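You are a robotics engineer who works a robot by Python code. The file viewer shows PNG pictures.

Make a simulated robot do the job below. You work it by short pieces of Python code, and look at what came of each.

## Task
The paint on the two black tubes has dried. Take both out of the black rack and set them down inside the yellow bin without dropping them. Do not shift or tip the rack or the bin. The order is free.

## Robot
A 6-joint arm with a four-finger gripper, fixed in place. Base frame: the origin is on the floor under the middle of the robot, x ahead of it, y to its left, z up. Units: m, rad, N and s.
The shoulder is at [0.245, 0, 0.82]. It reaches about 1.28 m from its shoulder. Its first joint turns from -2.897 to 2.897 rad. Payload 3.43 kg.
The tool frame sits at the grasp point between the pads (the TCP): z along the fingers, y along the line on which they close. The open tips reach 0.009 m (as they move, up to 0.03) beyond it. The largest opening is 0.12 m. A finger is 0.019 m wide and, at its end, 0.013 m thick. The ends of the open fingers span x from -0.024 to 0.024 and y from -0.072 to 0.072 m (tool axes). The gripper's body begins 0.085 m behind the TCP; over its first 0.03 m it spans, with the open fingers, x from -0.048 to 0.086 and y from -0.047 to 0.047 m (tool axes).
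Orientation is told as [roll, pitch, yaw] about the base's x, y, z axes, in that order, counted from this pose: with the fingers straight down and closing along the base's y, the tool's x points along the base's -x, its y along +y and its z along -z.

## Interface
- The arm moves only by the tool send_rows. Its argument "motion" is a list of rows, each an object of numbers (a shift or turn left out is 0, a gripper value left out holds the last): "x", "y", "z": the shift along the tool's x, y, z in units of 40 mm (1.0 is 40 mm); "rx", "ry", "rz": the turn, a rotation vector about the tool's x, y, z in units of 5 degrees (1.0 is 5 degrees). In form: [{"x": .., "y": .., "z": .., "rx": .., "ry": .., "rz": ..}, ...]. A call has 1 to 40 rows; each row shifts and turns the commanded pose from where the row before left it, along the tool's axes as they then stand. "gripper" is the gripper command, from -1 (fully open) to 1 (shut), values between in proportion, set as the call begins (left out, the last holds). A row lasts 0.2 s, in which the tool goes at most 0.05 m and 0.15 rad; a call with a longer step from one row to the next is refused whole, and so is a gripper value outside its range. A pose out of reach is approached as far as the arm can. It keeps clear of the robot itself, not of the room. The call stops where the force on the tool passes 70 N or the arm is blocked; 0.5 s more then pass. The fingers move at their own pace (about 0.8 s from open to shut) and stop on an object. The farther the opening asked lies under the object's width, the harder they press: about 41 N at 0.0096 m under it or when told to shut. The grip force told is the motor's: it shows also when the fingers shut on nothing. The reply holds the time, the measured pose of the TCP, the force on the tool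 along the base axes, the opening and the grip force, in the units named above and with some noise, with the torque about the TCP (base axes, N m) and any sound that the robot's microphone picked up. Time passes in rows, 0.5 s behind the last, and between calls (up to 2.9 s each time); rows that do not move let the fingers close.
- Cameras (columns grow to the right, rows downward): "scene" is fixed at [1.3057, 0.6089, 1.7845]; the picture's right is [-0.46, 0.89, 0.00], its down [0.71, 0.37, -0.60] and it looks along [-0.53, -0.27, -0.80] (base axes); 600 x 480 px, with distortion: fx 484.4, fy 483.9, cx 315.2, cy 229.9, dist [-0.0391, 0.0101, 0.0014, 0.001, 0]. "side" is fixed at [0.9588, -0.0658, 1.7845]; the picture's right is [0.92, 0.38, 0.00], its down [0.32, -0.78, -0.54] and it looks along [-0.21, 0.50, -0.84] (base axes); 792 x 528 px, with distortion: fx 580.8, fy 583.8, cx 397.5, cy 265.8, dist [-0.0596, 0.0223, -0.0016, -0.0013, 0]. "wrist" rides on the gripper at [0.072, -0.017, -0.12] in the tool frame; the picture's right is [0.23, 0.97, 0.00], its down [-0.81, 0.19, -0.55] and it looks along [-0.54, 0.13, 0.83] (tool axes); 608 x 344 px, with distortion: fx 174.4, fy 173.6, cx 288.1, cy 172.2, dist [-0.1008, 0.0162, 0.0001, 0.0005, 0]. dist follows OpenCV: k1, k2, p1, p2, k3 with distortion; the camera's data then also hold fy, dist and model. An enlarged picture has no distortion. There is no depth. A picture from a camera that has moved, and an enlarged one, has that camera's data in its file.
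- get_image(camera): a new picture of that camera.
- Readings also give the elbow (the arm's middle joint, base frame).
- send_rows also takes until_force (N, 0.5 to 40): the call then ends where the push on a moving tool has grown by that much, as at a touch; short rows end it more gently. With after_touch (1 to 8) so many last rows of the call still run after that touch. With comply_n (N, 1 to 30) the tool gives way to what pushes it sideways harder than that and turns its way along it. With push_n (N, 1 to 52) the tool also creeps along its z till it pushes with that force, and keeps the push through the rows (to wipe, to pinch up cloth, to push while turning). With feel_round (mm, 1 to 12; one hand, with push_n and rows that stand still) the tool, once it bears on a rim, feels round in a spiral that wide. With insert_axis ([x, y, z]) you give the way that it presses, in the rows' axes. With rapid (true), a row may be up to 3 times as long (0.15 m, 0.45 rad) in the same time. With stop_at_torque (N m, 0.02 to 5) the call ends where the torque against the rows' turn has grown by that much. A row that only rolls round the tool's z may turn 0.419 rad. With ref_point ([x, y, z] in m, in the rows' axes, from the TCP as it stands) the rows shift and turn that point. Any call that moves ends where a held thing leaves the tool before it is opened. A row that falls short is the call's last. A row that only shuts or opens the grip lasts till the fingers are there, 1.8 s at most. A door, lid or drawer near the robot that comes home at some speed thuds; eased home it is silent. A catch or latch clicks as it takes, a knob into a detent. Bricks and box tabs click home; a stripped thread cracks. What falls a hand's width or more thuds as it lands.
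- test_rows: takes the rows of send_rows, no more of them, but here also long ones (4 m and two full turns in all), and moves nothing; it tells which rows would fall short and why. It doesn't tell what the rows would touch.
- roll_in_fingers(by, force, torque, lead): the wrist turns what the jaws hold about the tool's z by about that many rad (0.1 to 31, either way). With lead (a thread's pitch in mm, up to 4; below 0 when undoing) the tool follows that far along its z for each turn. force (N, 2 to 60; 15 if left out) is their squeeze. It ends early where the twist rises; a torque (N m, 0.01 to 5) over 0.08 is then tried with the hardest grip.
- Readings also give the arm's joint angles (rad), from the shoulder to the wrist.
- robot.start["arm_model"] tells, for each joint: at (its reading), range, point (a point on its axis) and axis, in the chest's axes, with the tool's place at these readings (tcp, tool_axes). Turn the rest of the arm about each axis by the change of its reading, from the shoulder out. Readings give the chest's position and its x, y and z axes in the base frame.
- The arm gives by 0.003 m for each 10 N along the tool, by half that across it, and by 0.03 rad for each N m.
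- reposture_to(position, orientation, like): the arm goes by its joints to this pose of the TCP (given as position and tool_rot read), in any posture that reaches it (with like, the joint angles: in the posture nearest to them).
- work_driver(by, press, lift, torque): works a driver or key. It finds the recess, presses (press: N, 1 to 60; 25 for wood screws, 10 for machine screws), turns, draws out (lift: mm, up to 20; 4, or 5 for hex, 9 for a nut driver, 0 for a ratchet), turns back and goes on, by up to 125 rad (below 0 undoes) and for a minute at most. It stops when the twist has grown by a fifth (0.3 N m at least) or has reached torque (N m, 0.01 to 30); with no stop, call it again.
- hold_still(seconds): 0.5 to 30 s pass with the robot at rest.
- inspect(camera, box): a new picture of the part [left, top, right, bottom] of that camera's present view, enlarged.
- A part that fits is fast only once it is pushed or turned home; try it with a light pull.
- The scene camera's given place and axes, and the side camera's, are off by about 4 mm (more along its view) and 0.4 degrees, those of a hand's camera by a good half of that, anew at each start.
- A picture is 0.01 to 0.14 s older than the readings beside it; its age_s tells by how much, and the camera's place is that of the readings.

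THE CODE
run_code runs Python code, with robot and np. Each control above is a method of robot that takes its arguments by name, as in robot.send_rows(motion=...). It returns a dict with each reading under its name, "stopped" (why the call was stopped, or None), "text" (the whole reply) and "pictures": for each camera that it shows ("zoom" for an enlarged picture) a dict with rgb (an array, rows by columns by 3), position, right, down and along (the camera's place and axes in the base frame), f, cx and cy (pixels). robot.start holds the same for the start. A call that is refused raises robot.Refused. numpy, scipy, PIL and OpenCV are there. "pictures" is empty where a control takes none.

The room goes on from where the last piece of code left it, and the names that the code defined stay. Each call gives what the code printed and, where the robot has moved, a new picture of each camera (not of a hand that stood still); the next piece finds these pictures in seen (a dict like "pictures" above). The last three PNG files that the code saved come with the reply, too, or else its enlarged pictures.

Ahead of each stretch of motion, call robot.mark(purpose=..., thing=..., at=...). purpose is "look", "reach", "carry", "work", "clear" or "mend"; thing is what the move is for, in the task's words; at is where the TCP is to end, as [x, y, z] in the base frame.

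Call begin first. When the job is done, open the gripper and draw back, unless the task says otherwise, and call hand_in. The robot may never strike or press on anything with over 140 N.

Request:
begin()

```text
The code runs in /workdir/runs/start0.
time: 0.0
position: [0.3972, 0.3085, 1.1941]
tool_rot: [0.004, 0.003, 0.0]
wrist_force: [0.5, -0.1, 0.0]
torque: [0.0, 0.01, -0.02]
grip_width: 0.1197
grip_force: 0.0
joint angles: [-1.164, -0.365, 0.0, 1.206, -0.01, 1.564, 1.162]
elbow: [0.175, -0.1624, 1.2875]
chest position: [0.2556, 0.0006, 0.8165]
chest axes: [[0.9999, -0.0002, -0.0132], [0.0002, 1.0, 0.0], [0.0132, 0.0, 0.9999]]
at 0 s; pictures: scene, wrist, side
```

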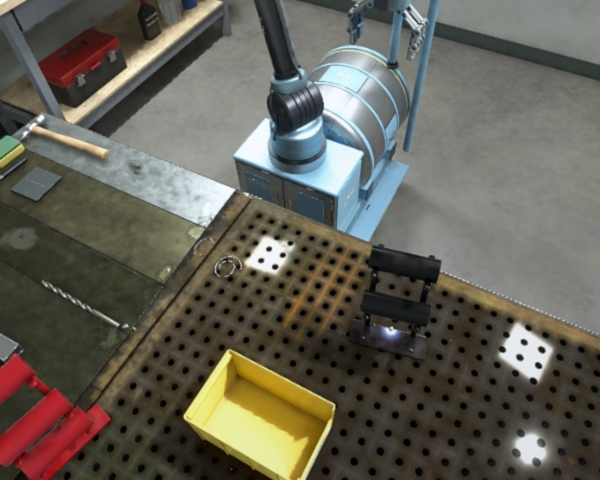

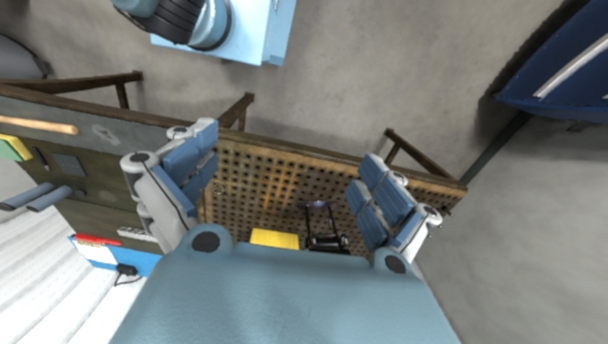

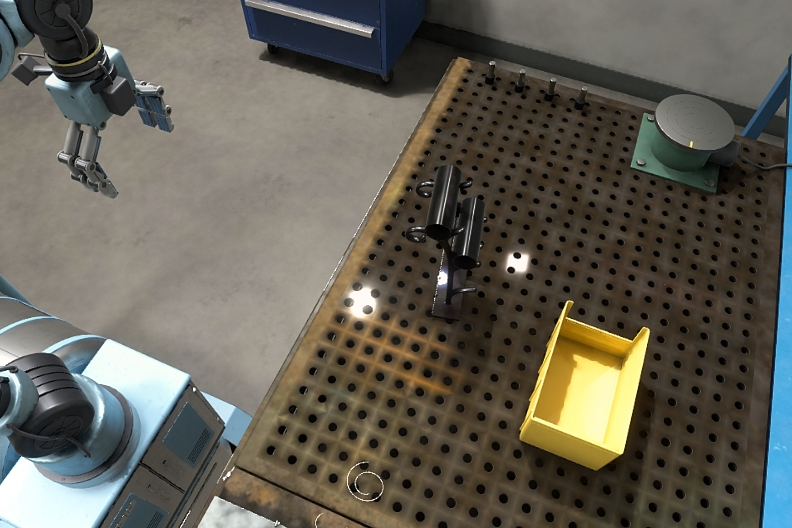

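```python
print(robot.start.keys())
print(robot.start['arm_model'])
for k,p in robot.start['pictures'].items():
    print(k,{a:b for a,b in p.items() if a!='rgb'})
z1=robot.inspect(camera='scene',box=[335,230,465,370])
z2=robot.inspect(camera='side',box=[385,150,515,330])
print(z1['text'],z2['text'])
for z in (z1,z2):
    p=z['pictures']['zoom'];print(p['rgb'].shape,{a:b for a,b in p.items() if a!='rgb'})
```

```text
dict_keys(['stopped', 'text', 'time', 'position', 'tool_rot', 'wrist_force', 'torque', 'grip_width', 'grip_force', 'joint angles', 'elbow', 'chest position', 'chest axes', 'pictures', 'arm_model'])
{'at': [-1.16361, -0.36425, 0.0, 1.2069, -0.00995, 1.56329, 1.16309], 'range': [[-2.86234, 2.86234], [-0.90757, 1.46608], [0.0, 0.0], [0.48869, 2.9147], [-2.86234, 2.86234], [-2.00713, 2.00713], [-3.00197, 3.00197]], 'point': [[-0.0088, 0.0, -0.1566], [-0.0109, 0.0, 0.0034], [-0.0338, -0.0489, 0.1428], [-0.0873, -0.163, 0.4679], [0.0741, 0.2161, 0.6274], [0.1137, 0.3079, 0.6279], [0.1154, 0.3081, 0.5629]], 'axis': [[0.0132, 0.0, -0.9999], [0.0, 0.0, 0.0], [0.0, 0.0, 0.0], [0.0, 0.0, 0.0], [0.396, 0.9182, 0.0052], [-0.918, 0.396, -0.0221], [0.0254, 0.003, -0.9997]], 'slides': [False, False, False, False, False, False, False], 'tcp': [0.1199, 0.3087, 0.385], 'tool_axes': [[-0.9997, -0.0005, -0.0254], [-0.0006, 1.0, 0.003], [0.0254, 0.003, -0.9997]]}
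scene {'position': array([1.3057, 0.6089, 1.7845]), 'right': array([-0.4594,  0.8882,  0.    ]), 'down': array([ 0.7121,  0.3683, -0.5977]), 'along': array([-0.5309, -0.2746, -0.8017]), 'f': 484.4, 'cx': 315.2, 'cy': 229.9, 'fy': 483.9, 'dist': array([-0.0391,  0.0101,  0.0014,  0.001 ,  0.    ]), 'model': 'radial', 'age_s': 0.098}
wrist {'position': array([0.3251, 0.2902, 1.3147]), 'right': array([-0.2291,  0.9734,  0.0043]), 'down': array([0.8114, 0.1885, 0.5531]), 'along': array([ 0.5377,  0.1303, -0.8331]), 'f': 174.4, 'cx': 288.1, 'cy': 172.2, 'fy': 173.6, 'dist': array([-1.008e-01,  1.620e-02,  1.000e-04,  5.000e-04,  0.000e+00]), 'model': 'radial', 'age_s': 0.023}
side {'position': array([ 0.9588, -0.0658,  1.7845]), 'right': array([0.924 , 0.3824, 0.    ]), 'down': array([ 0.3222, -0.7786, -0.5385]), 'along': array([-0.2059,  0.4975, -0.8427]), 'f': 580.8, 'cx': 397.5, 'cy': 265.8, 'fy': 583.8, 'dist': array([-0.0596,  0.0223, -0.0016, -0.0013,  0.    ]), 'model': 'radial', 'age_s': 0.056}
3.40 times; it has an f, cx and cy of its own 2.91 times; it has an f, cx and cy of its own
(479, 600, 3) {'position': array([1.3057, 0.6089, 1.7845]), 'right': array([-0.4594,  0.8882,  0.    ]), 'down': array([ 0.7121,  0.3683, -0.5977]), 'along': array([-0.5309, -0.2746, -0.8017]), 'f': 1646.3, 'cx': 10.5, 'cy': -0.1, 'age_s': 0.098}
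(524, 792, 3) {'position': array([ 0.9588, -0.0658,  1.7845]), 'right': array([0.924 , 0.3824, 0.    ]), 'down': array([ 0.3222, -0.7786, -0.5385]), 'along': array([-0.2059,  0.4975, -0.8427]), 'f': 1691.7, 'cx': 242.1, 'cy': 336.8, 'age_s': 0.056}
at 0 s; pictures: 002_zoom.png, 003_zoom.png
```

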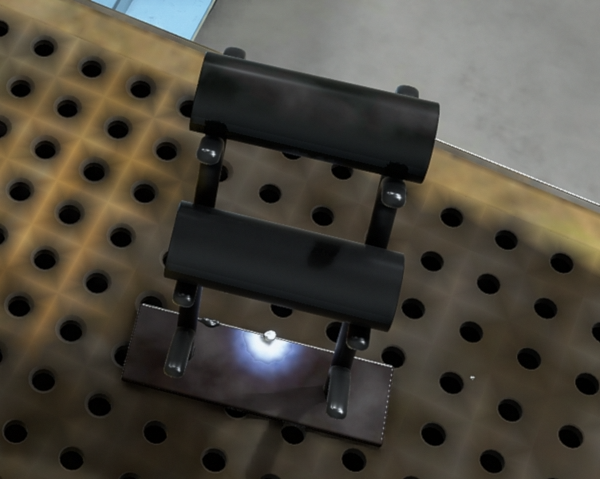

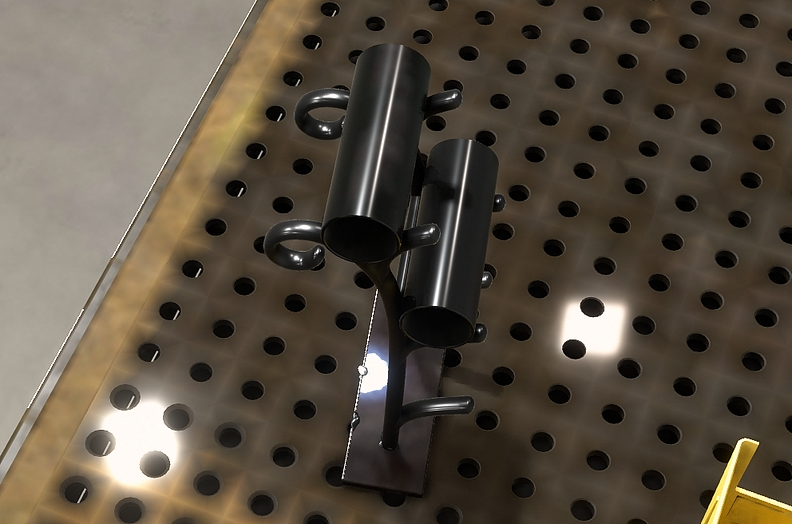

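```python
from PIL import Image
import cv2
def zoom(cam,box,name=None,gamma=0.55,scale=1.5):
    z=robot.inspect(camera=cam,box=box)
    p=z['pictures']['zoom']
    if name:
        im=(255*(p['rgb']/255.)**gamma).astype(np.uint8)
        Image.fromarray(im).resize((int(im.shape[1]*scale),int(im.shape[0]*scale)),Image.LANCZOS).save(name)
    return p
pA=zoom('scene',[345,235,455,335],'a.png',scale=2)
pB=zoom('side',[390,155,520,245],'b.png',scale=2)
pC=zoom('side',[390,190,520,280],'c.png',scale=2)
for p in (pA,pB,pC): print(p['rgb'].shape,p['f'],p['cx'],p['cy'])
```

```text
(479, 600, 3) 2308.5 -105.3 -24.0
(524, 792, 3) 3381.8 59.1 644.3
(524, 792, 3) 3384.9 59.4 440.7
at 0 s; pictures: a.png, b.png, c.png
```

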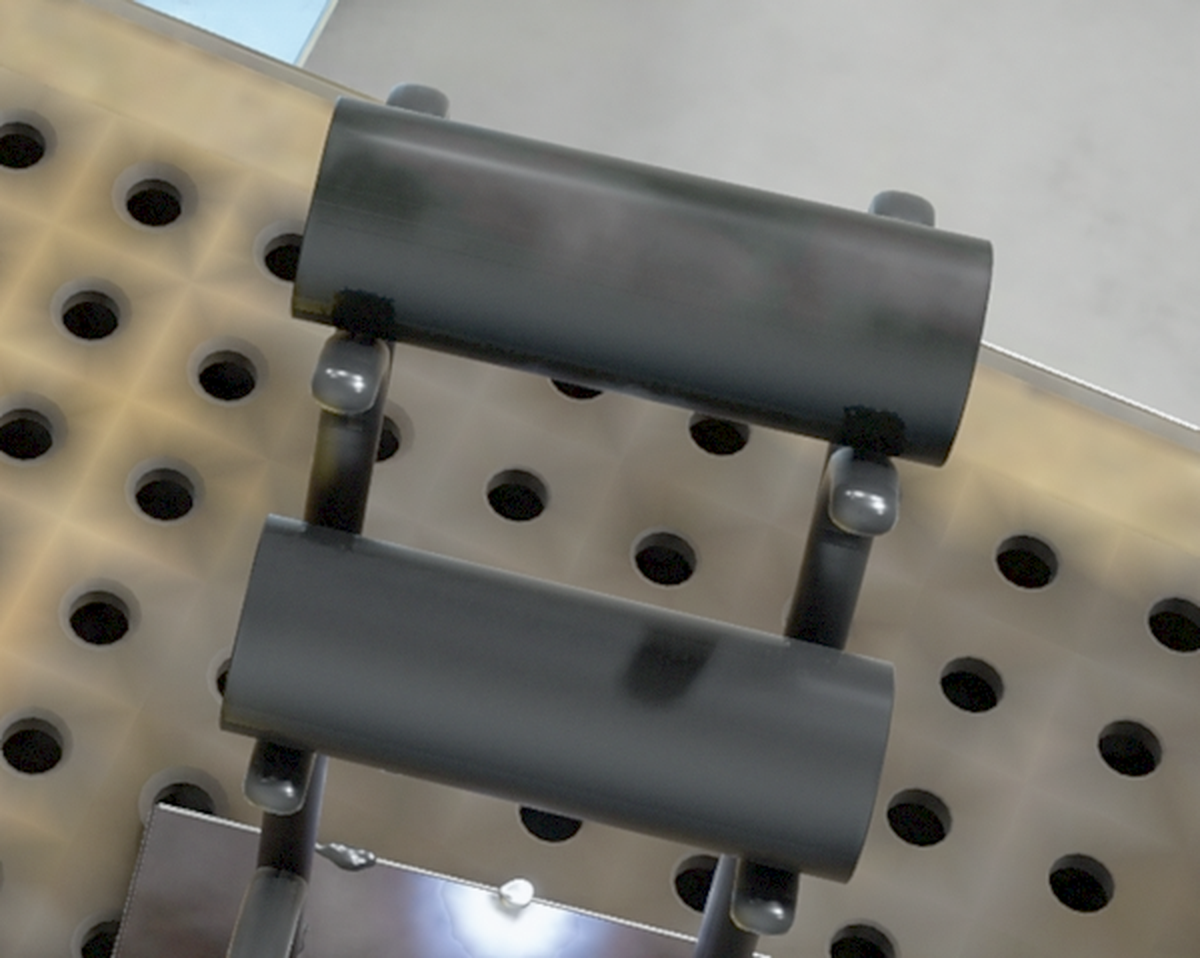

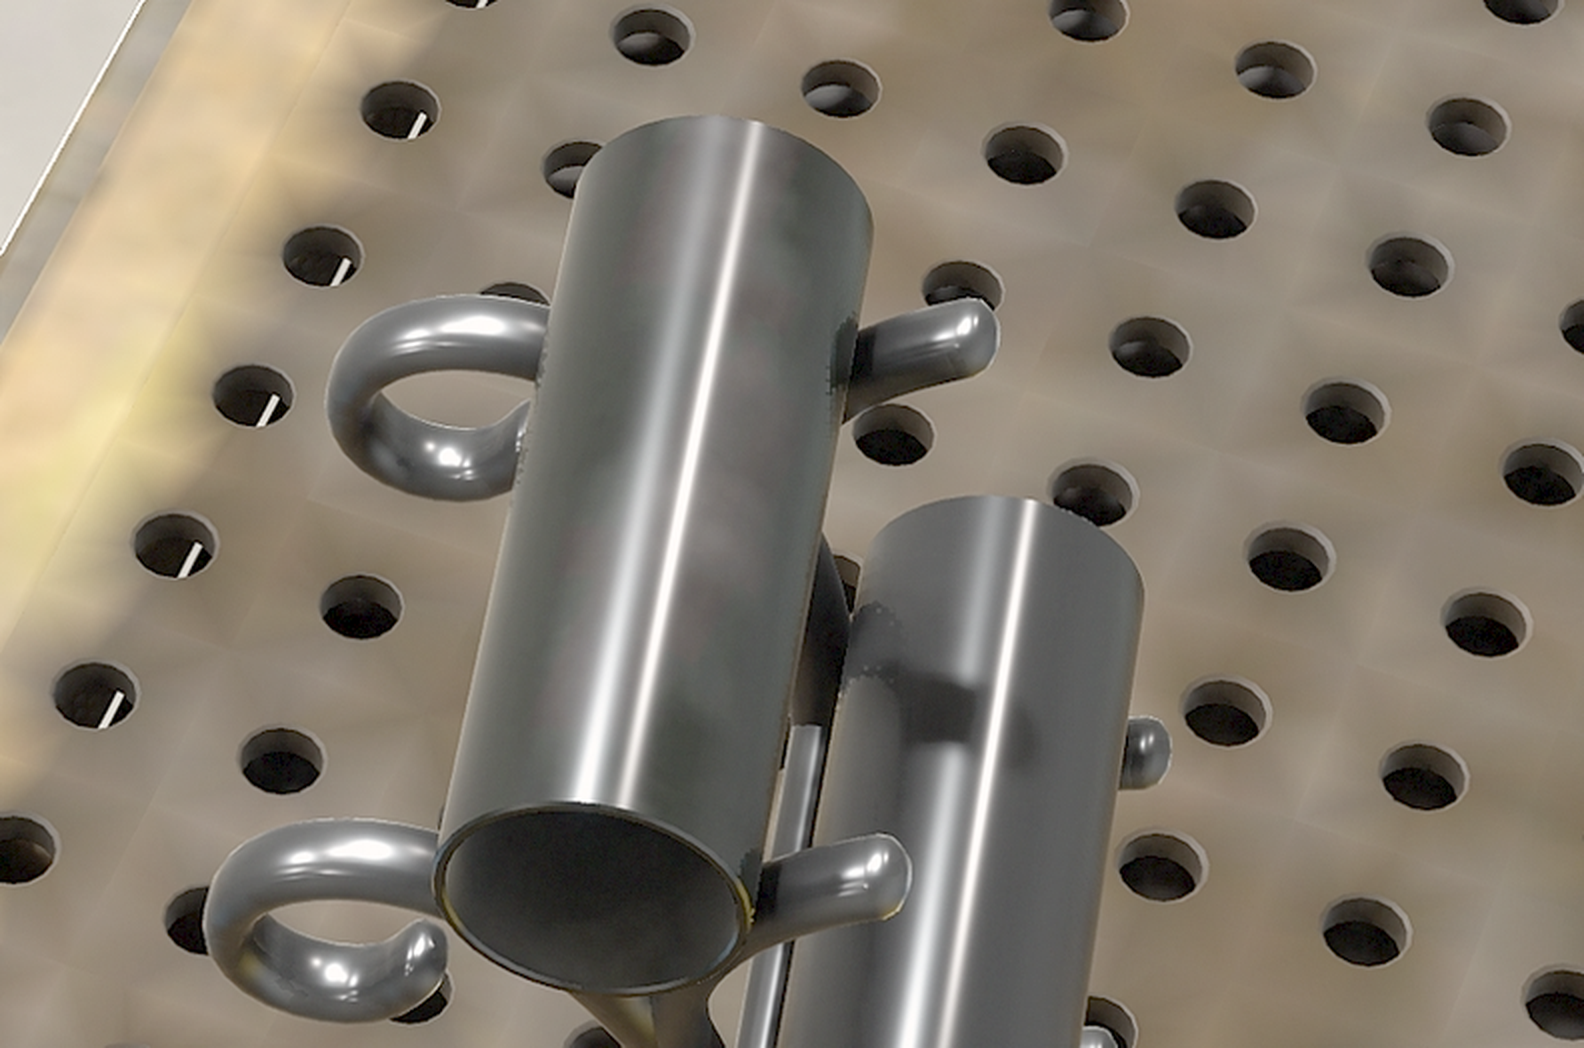

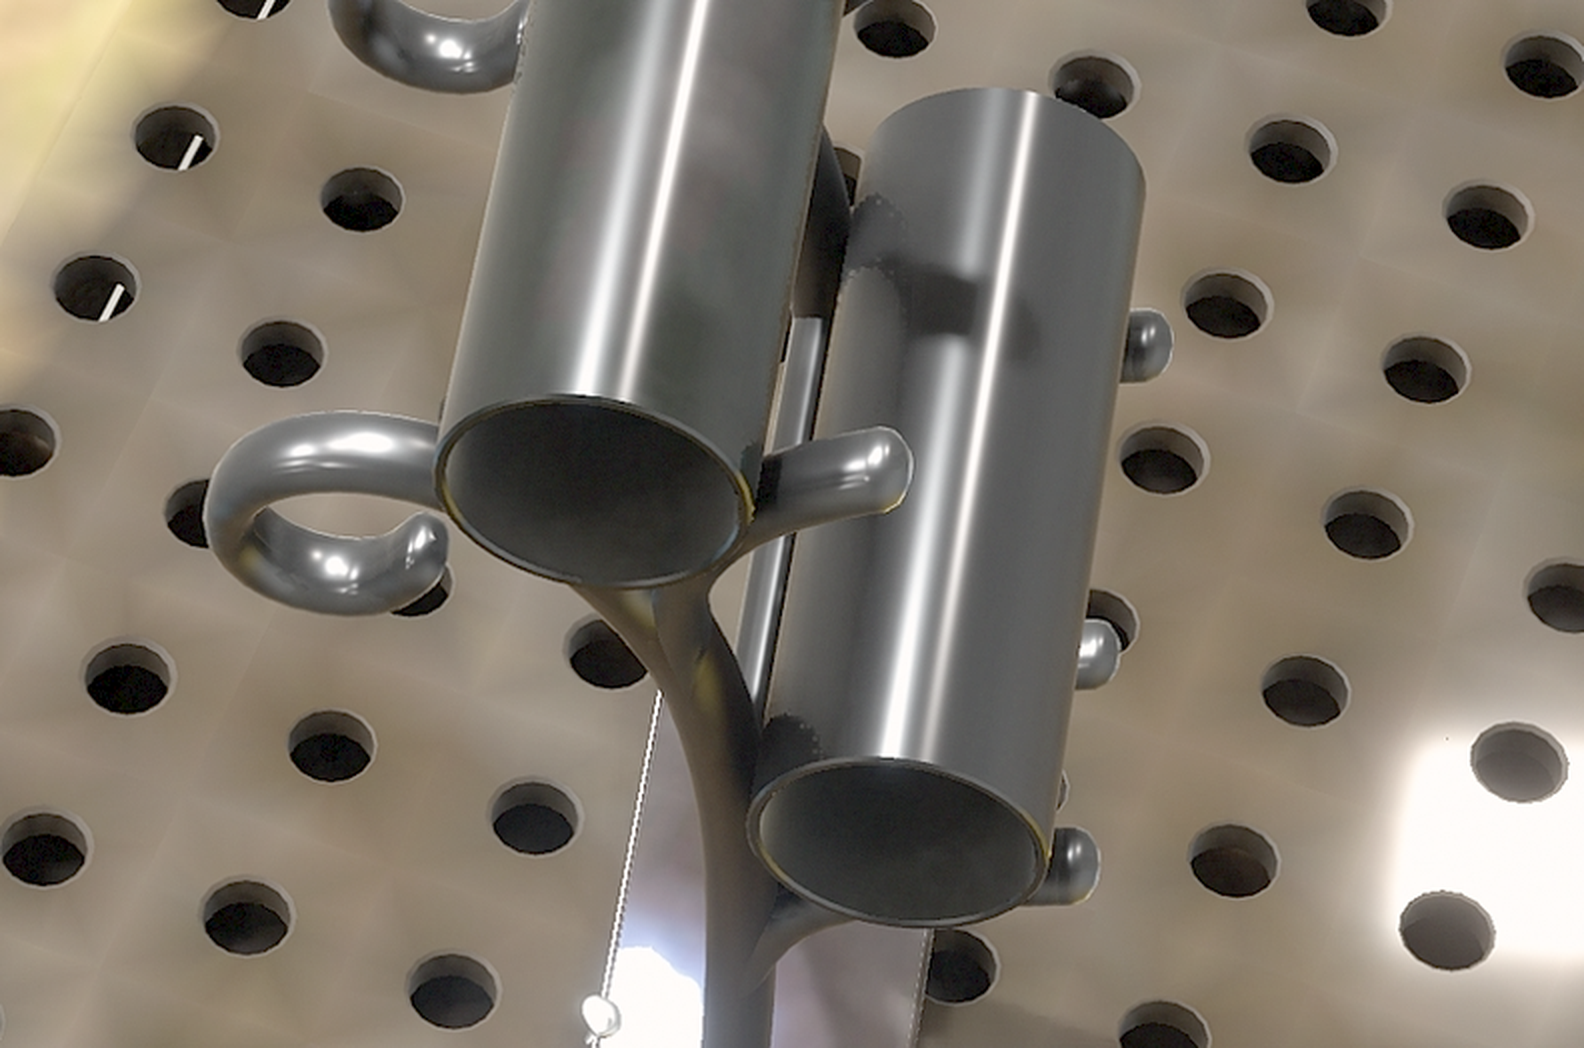

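```python
pD=zoom('scene',[335,285,445,375],'d.png',scale=2)
pE=zoom('side',[390,240,520,330],'e.png',scale=2)
pW=zoom('wrist',[280,190,380,260],'w.png',scale=2)
for p in (pD,pE,pW): print(p['rgb'].shape,p['f'],p['cx'],p['cy'])
```

```text
(479, 600, 3) 2557.3 -96.4 -291.1
(524, 792, 3) 3384.9 59.1 149.8
(346, 608, 3) 800.3 100.2 -82.3
at 0 s; pictures: d.png, e.png, w.png
```

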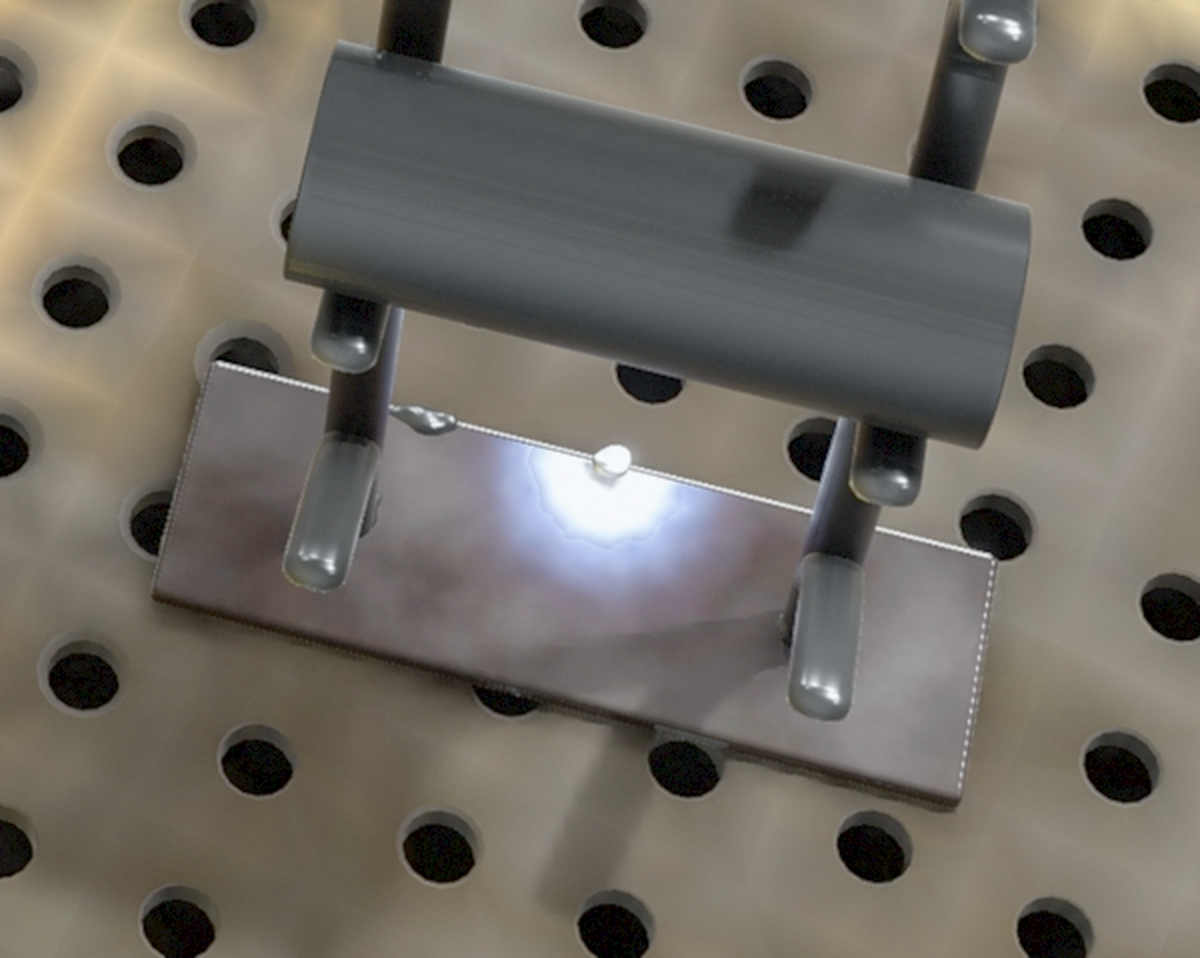

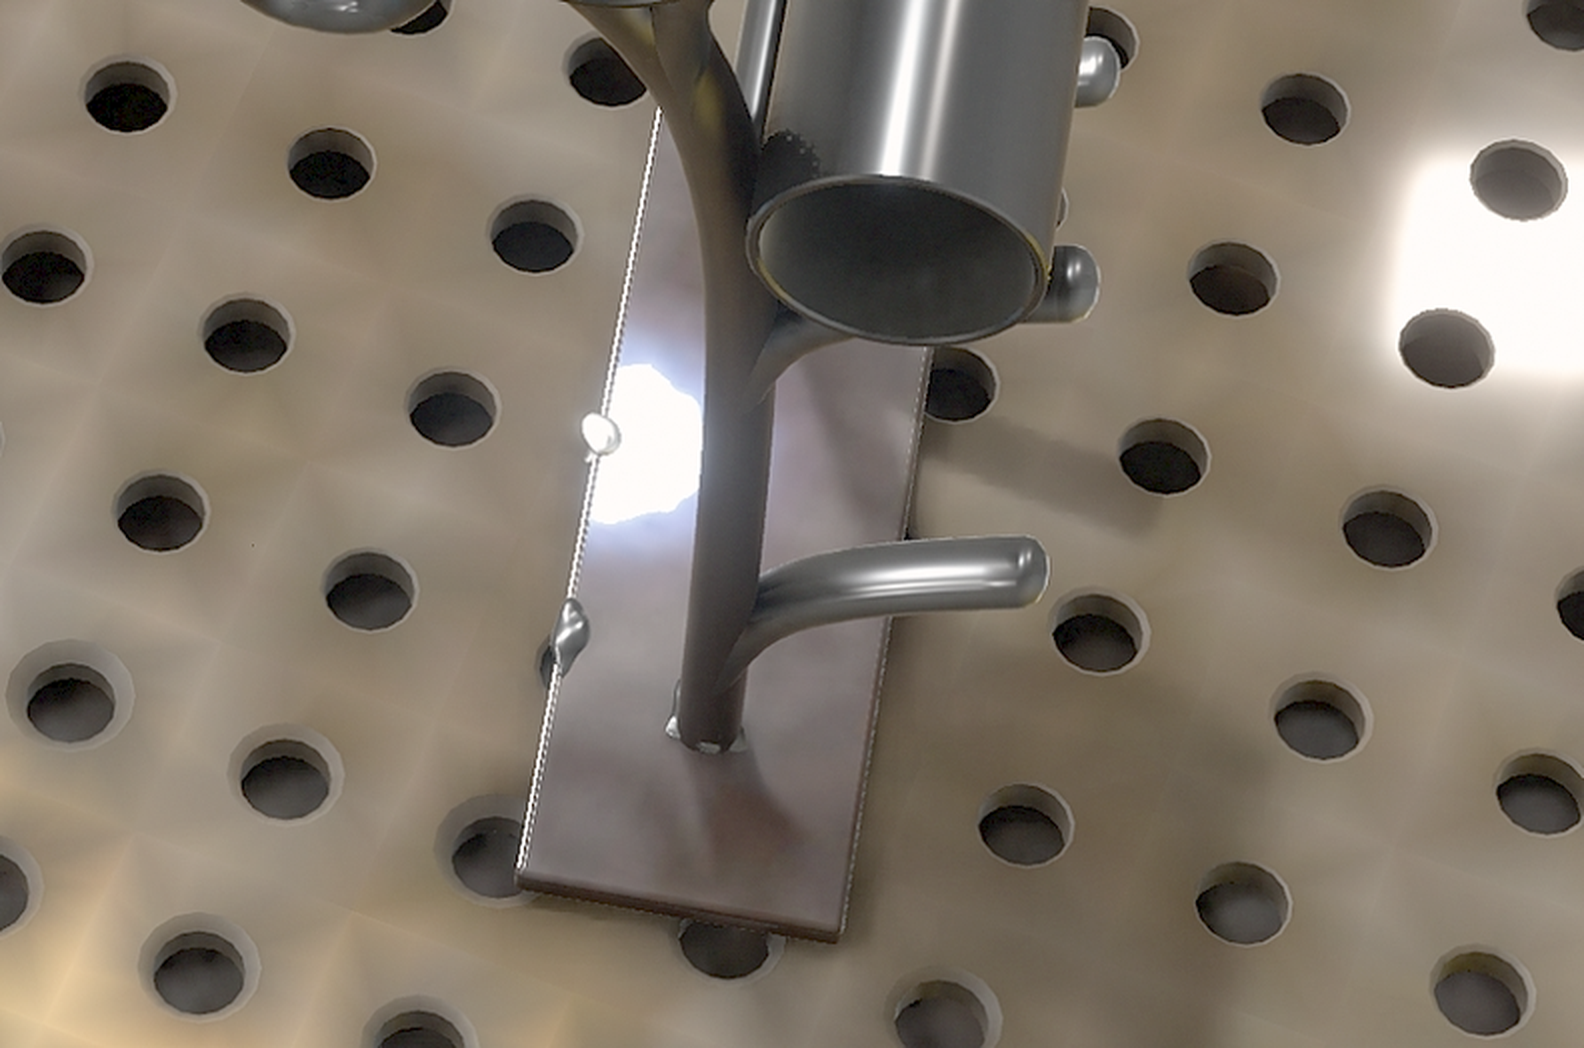

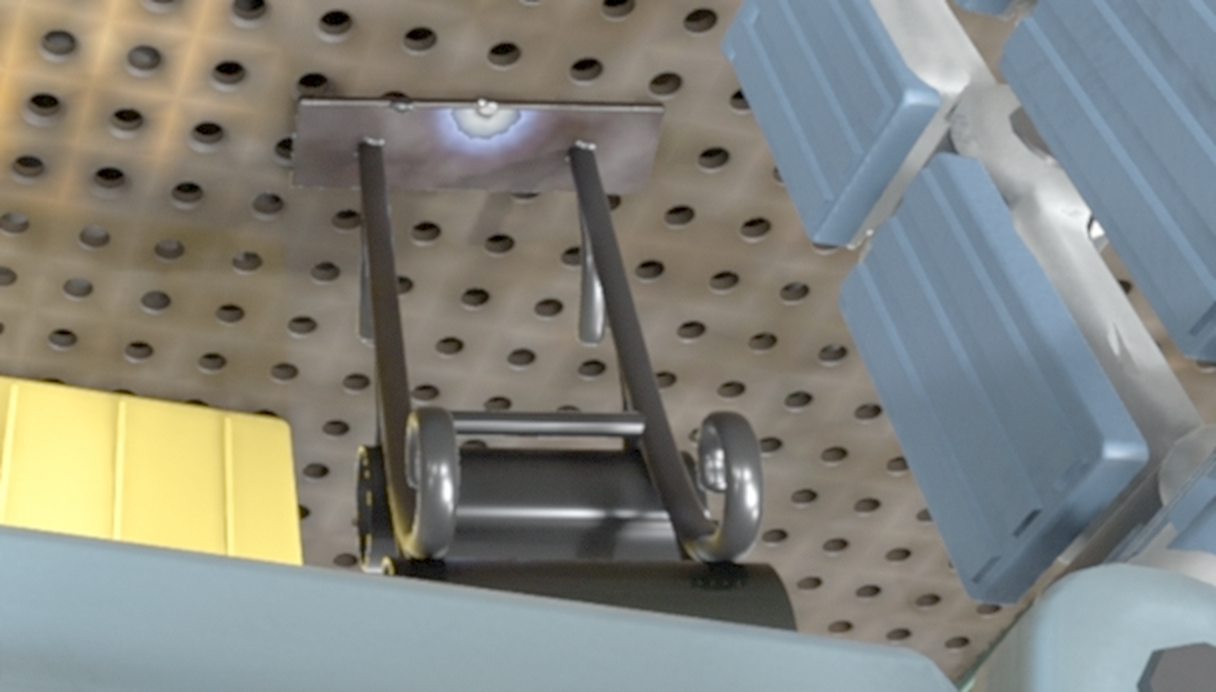

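```python
pF=zoom('scene',[170,335,350,480],'f.png',gamma=1.3,scale=2)
pG=zoom('side',[490,290,690,480],'g.png',gamma=1.3,scale=2)
for p in (pF,pG): print(p['rgb'].shape,p['f'],p['cx'],p['cy'])
```

```text
(479, 600, 3) 1568.2 481.6 -341.0
(524, 792, 3) 1564.9 -132.8 -65.1
at 0 s; pictures: f.png, g.png
```

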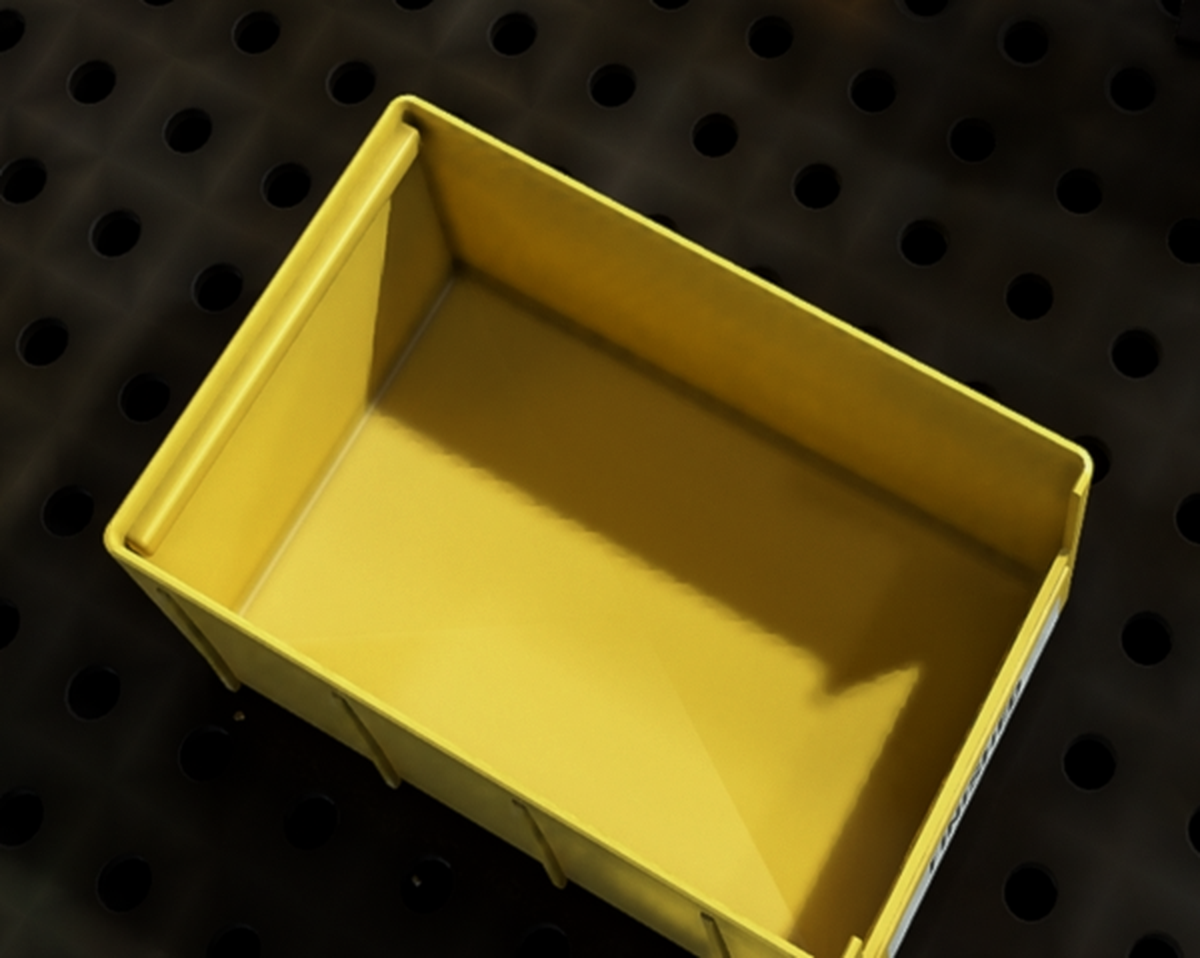

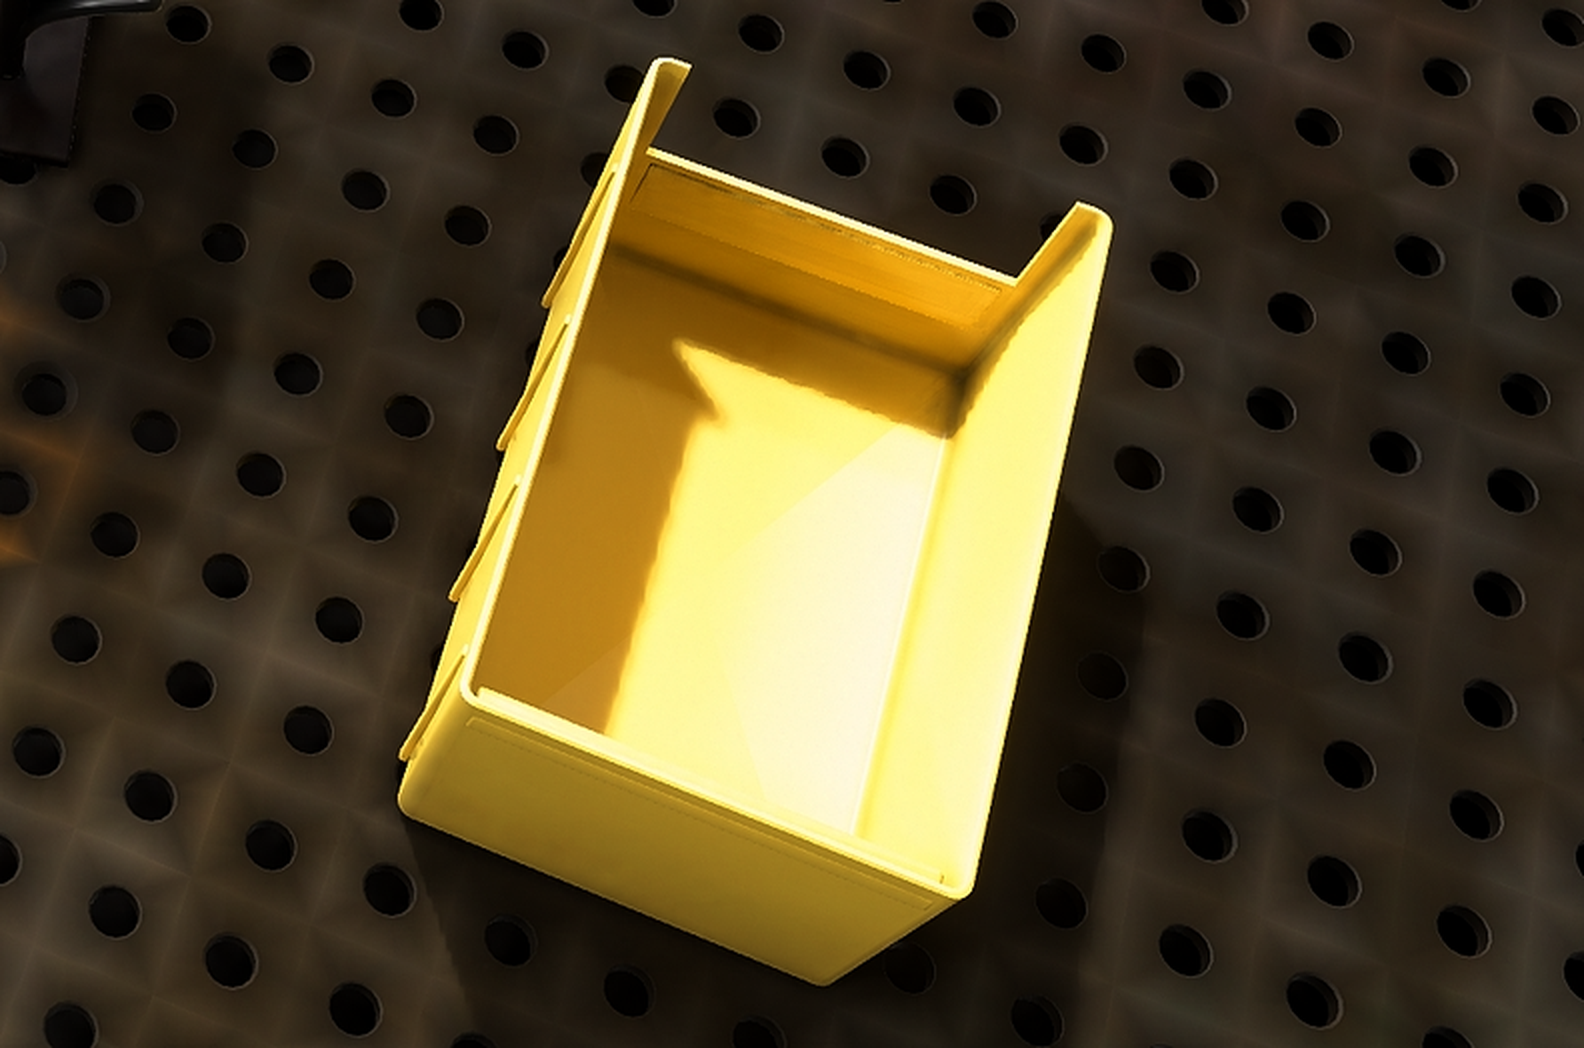

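```python
np.set_printoptions(precision=4,suppress=True)
def ray(p,u,v,s=2):
    u=(u+.5)/s-.5; v=(v+.5)/s-.5
    if 'dist' in p:
        K=np.array([[p['f'],0,p['cx']],[0,p['fy'],p['cy']],[0,0,1]])
        x,y=cv2.undistortPoints(np.array([[[u,v]]],float),K,np.array(p['dist']))[0,0]
    else:
        x=(u-p['cx'])/p['f'];y=(v-p['cy'])/p.get('fy',p['f'])
    d=x*np.array(p['right'])+y*np.array(p['down'])+np.array(p['along'])
    return np.array(p['position']),d/np.linalg.norm(d)
def tri(*rs):
    A=np.zeros((3,3));b=np.zeros(3)
    for o,d in rs:
        M=np.eye(3)-np.outer(d,d);A+=M;b+=M@o
    X=np.linalg.solve(A,b)
    return X,[round(float(np.linalg.norm(np.cross(X-o,d))),4) for o,d in rs]
def proj(p,X,s=2):
    X=np.atleast_2d(X)-p['position']
    z=X@p['along'];x=X@p['right']/z;y=X@p['down']/z
    if 'dist' in p:
        k1,k2,p1,p2,k3=p['dist'];r2=x*x+y*y;k=1+k1*r2+k2*r2*r2+k3*r2**3
        x,y=x*k+2*p1*x*y+p2*(r2+2*x*x),y*k+p1*(r2+2*y*y)+2*p2*x*y
    u=p['f']*x+p['cx'];v=p.get('fy',p['f'])*y+p['cy']
    return np.stack([(u+.5)*s-.5,(v+.5)*s-.5],1)
def onz(r,z):
    o,d=r;return o+d*(z-o[2])/d[2]
pts={
'plate --':[(pD,217,362),(pE,519,875),(pW,298,99)],
'plate +-':[(pD,153,594),(pE,843,930)],
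'plate -+':[(pD,996,557),(pW,664,106)],
'weld':[(pD,612,460),(pE,600,433),(pW,486,106)],
'weld2':[(pD,612,460),(pE,600,433)],
'low tip -':[(pD,316,565),(pE,1022,572)],
'low tip +':[(pD,821,695),(pE,1092,72)],
'mid tip -':[(pD,344,345),(pE,1072,284)],
'mid tip +':[(pD,886,480),(pC,1145,345)],
'top tip -':[(pA,345,385),(pC,880,468)],
'top tip +':[(pA,864,505),(pB,968,337)],
'bin --':[(pF,405,99),(pG,466,697)],
'bin +-':[(pF,109,541),(pG,968,895)],
'bin -+':[(pF,1089,457),(pG,659,61)],
'bin notch -':[(pF,1078,490),(pG,690,66)],
'bin notch +':[(pF,855,940),(pG,1080,205)],
'bin notchlow -':[(pF,1062,558),(pG,648,151)],
'shadow tip':[(pF,921,665),(pG,675,340)],
'shadow tip2':[(pF,826,698),(pG,720,420)],
}
P={}
for k,v in pts.items():
    X,e=tri(*[ray(*a) for a in v]);P[k]=X;print(k,X,e)
```

```text
plate -- [0.816  0.4562 0.7608] [0.0005, 0.001, 0.0015]
plate +- [0.8712 0.4676 0.7616] [0.0008, 0.0008]
plate -+ [0.7813 0.6235 0.7608] [0.0005, 0.0005]
weld [0.7988 0.5424 0.763 ] [0.0003, 0.0014, 0.0016]
weld2 [0.7992 0.5429 0.7644] [0.0005, 0.0005]
low tip - [0.8821 0.5034 0.8335] [0.0001, 0.0001]
low tip + [0.8617 0.6021 0.8333] [0.0003, 0.0003]
mid tip - [0.8803 0.5003 0.9238] [0.0003, 0.0003]
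mid tip + [0.86   0.5986 0.9238] [0.0005, 0.0005]
top tip - [0.8433 0.4899 1.02  ] [0.0006, 0.0006]
top tip + [0.8233 0.5876 1.0205] [0.0009, 0.0009]
bin -- [1.0465 0.2842 0.8795] [0.0004, 0.0004]
bin +- [1.1932 0.283  0.8801] [0.0005, 0.0005]
bin -+ [1.048  0.5153 0.8809] [0.0002, 0.0002]
bin notch - [1.0578 0.5167 0.8819] [0.0001, 0.0001]
bin notch + [1.1858 0.5154 0.8799] [0.0003, 0.0003]
bin notchlow - [1.0599 0.5157 0.8225] [0.0013, 0.0013]
shadow tip [1.0928 0.4845 0.7582] [0.0007, 0.0007]
shadow tip2 [1.1145 0.4624 0.7551] [0.0003, 0.0003]
at 0 s; pictures: none, as the robot has not moved
```

```python
from scipy.optimize import least_squares
def axes(q):
    a=np.array([-np.sin(q[3])*np.cos(q[4]),np.cos(q[3])*np.cos(q[4]),np.sin(q[4])])
    n=np.array([np.cos(q[3]),np.sin(q[3]),0]);return a,n,np.cross(n,a)
th=np.linspace(0,2*np.pi,1441)
def ring(q,sg,r=None):
    a,n,w=axes(q);r=q[5] if r is None else r
    return q[:3]+sg*q[6]/2*a+r*(np.outer(np.cos(th),n)+np.outer(np.sin(th),w))
def res(q,sil,ends):
    a,n,w=axes(q);out=[]
    for p,u,v in sil:
        o,d=ray(p,u,v);m=np.cross(d,a);m/=np.linalg.norm(m)
        out.append(abs((q[:3]-o)@m)-q[5])
    for p,u,v,sg in ends:
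        o,d=ray(p,u,v);R=ring(q,sg)
        out.append(np.min(np.linalg.norm(np.cross(R-o,d),axis=1)))
    return np.array(out)*1000
sil1=[(pB,570,200),(pB,447,810),(pB,866,280),(pB,785,750),(pA,345,98),(pA,980,238),(pA,300,318),(pA,935,463),(pA,650,165),(pA,650,397)]
end1=[(pB,433,880,-1),(pB,590,801,-1),(pB,754,915,-1),(pB,620,996,-1),(pB,500,962,-1),(pB,690,835,-1),(pB,700,115,1),(pB,800,139,1),(pB,610,141,1),(pA,313,205,-1),(pA,980,345,1)]
sil2=[(pC,856,195),(pC,775,660),(pC,1140,240),(pC,1064,760),(pD,350,42),(pD,1020,204),(pD,295,281),(pD,965,446),(pD,680,122),(pD,560,345)]
end2=[(pC,748,825,-1),(pC,885,757,-1),(pC,1052,855,-1),(pC,925,926,-1),(pC,995,88,1),(pC,900,110,1),(pC,1100,120,1),(pD,307,160,-1),(pD,1016,330,1)]
f1=least_squares(res,[0.8,0.53,1.02,0.2,0,0.023,0.13],args=(sil1,end1),x_scale=[.01,.01,.01,.1,.1,.01,.01],diff_step=None)
f2=least_squares(res,[0.85,0.55,0.94,0.2,0,0.023,0.13],args=(sil2,end2),x_scale=[.01,.01,.01,.1,.1,.01,.01])
q1,q2=f1.x,f2.x
print(q1,f1.fun.round(1));print(q2,f2.fun.round(1))
def over(p,name,things,gamma=.55,s=2):
    im=(255*(p['rgb']/255.)**gamma).astype(np.uint8)
    im=cv2.resize(im,None,fx=s,fy=s,interpolation=cv2.INTER_CUBIC)
    for X in things:
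        uv=proj(p,X,s)
        if len(uv)==1: cv2.circle(im,tuple(int(round(c)) for c in uv[0]),4,(255,0,0),1)
        else: cv2.polylines(im,[np.round(uv*8).astype(np.int32)],False,(255,0,0),1,cv2.LINE_AA,3)
    Image.fromarray(im).save(name)
T=[ring(q,s) for q in (q1,q2) for s in (-1,1)]
over(pA,'a.png',T);over(pC,'c.png',T);over(pW,'w.png',T)
# rack frame
a=P['plate -+']-P['plate --'];print(np.arctan2(-a[0],a[1]),np.linalg.norm(a))
```

```text
[ 0.796   0.5307  1.0226  0.2084 -0.0073  0.0222  0.1281] [ 0.1  0.2  0.8  0.4 -0.3  0.4  0.2 -0.5  0.1 -0.4  0.4  0.1  0.   0.1
  0.4  0.3  0.4  0.4  0.5  0.2  0.8]
[ 0.8443  0.5444  0.9422  0.2029 -0.0031  0.0224  0.1276] [-0.2  0.1  0.4 -0.1  0.1  0.3  0.2 -0.4  0.2 -0.3  0.1  0.2  0.2  0.1
  0.3  0.5  0.1  0.1  0.6]
0.20493587502718277 0.17089616986166434
at 0 s; pictures: a.png, c.png, w.png
```

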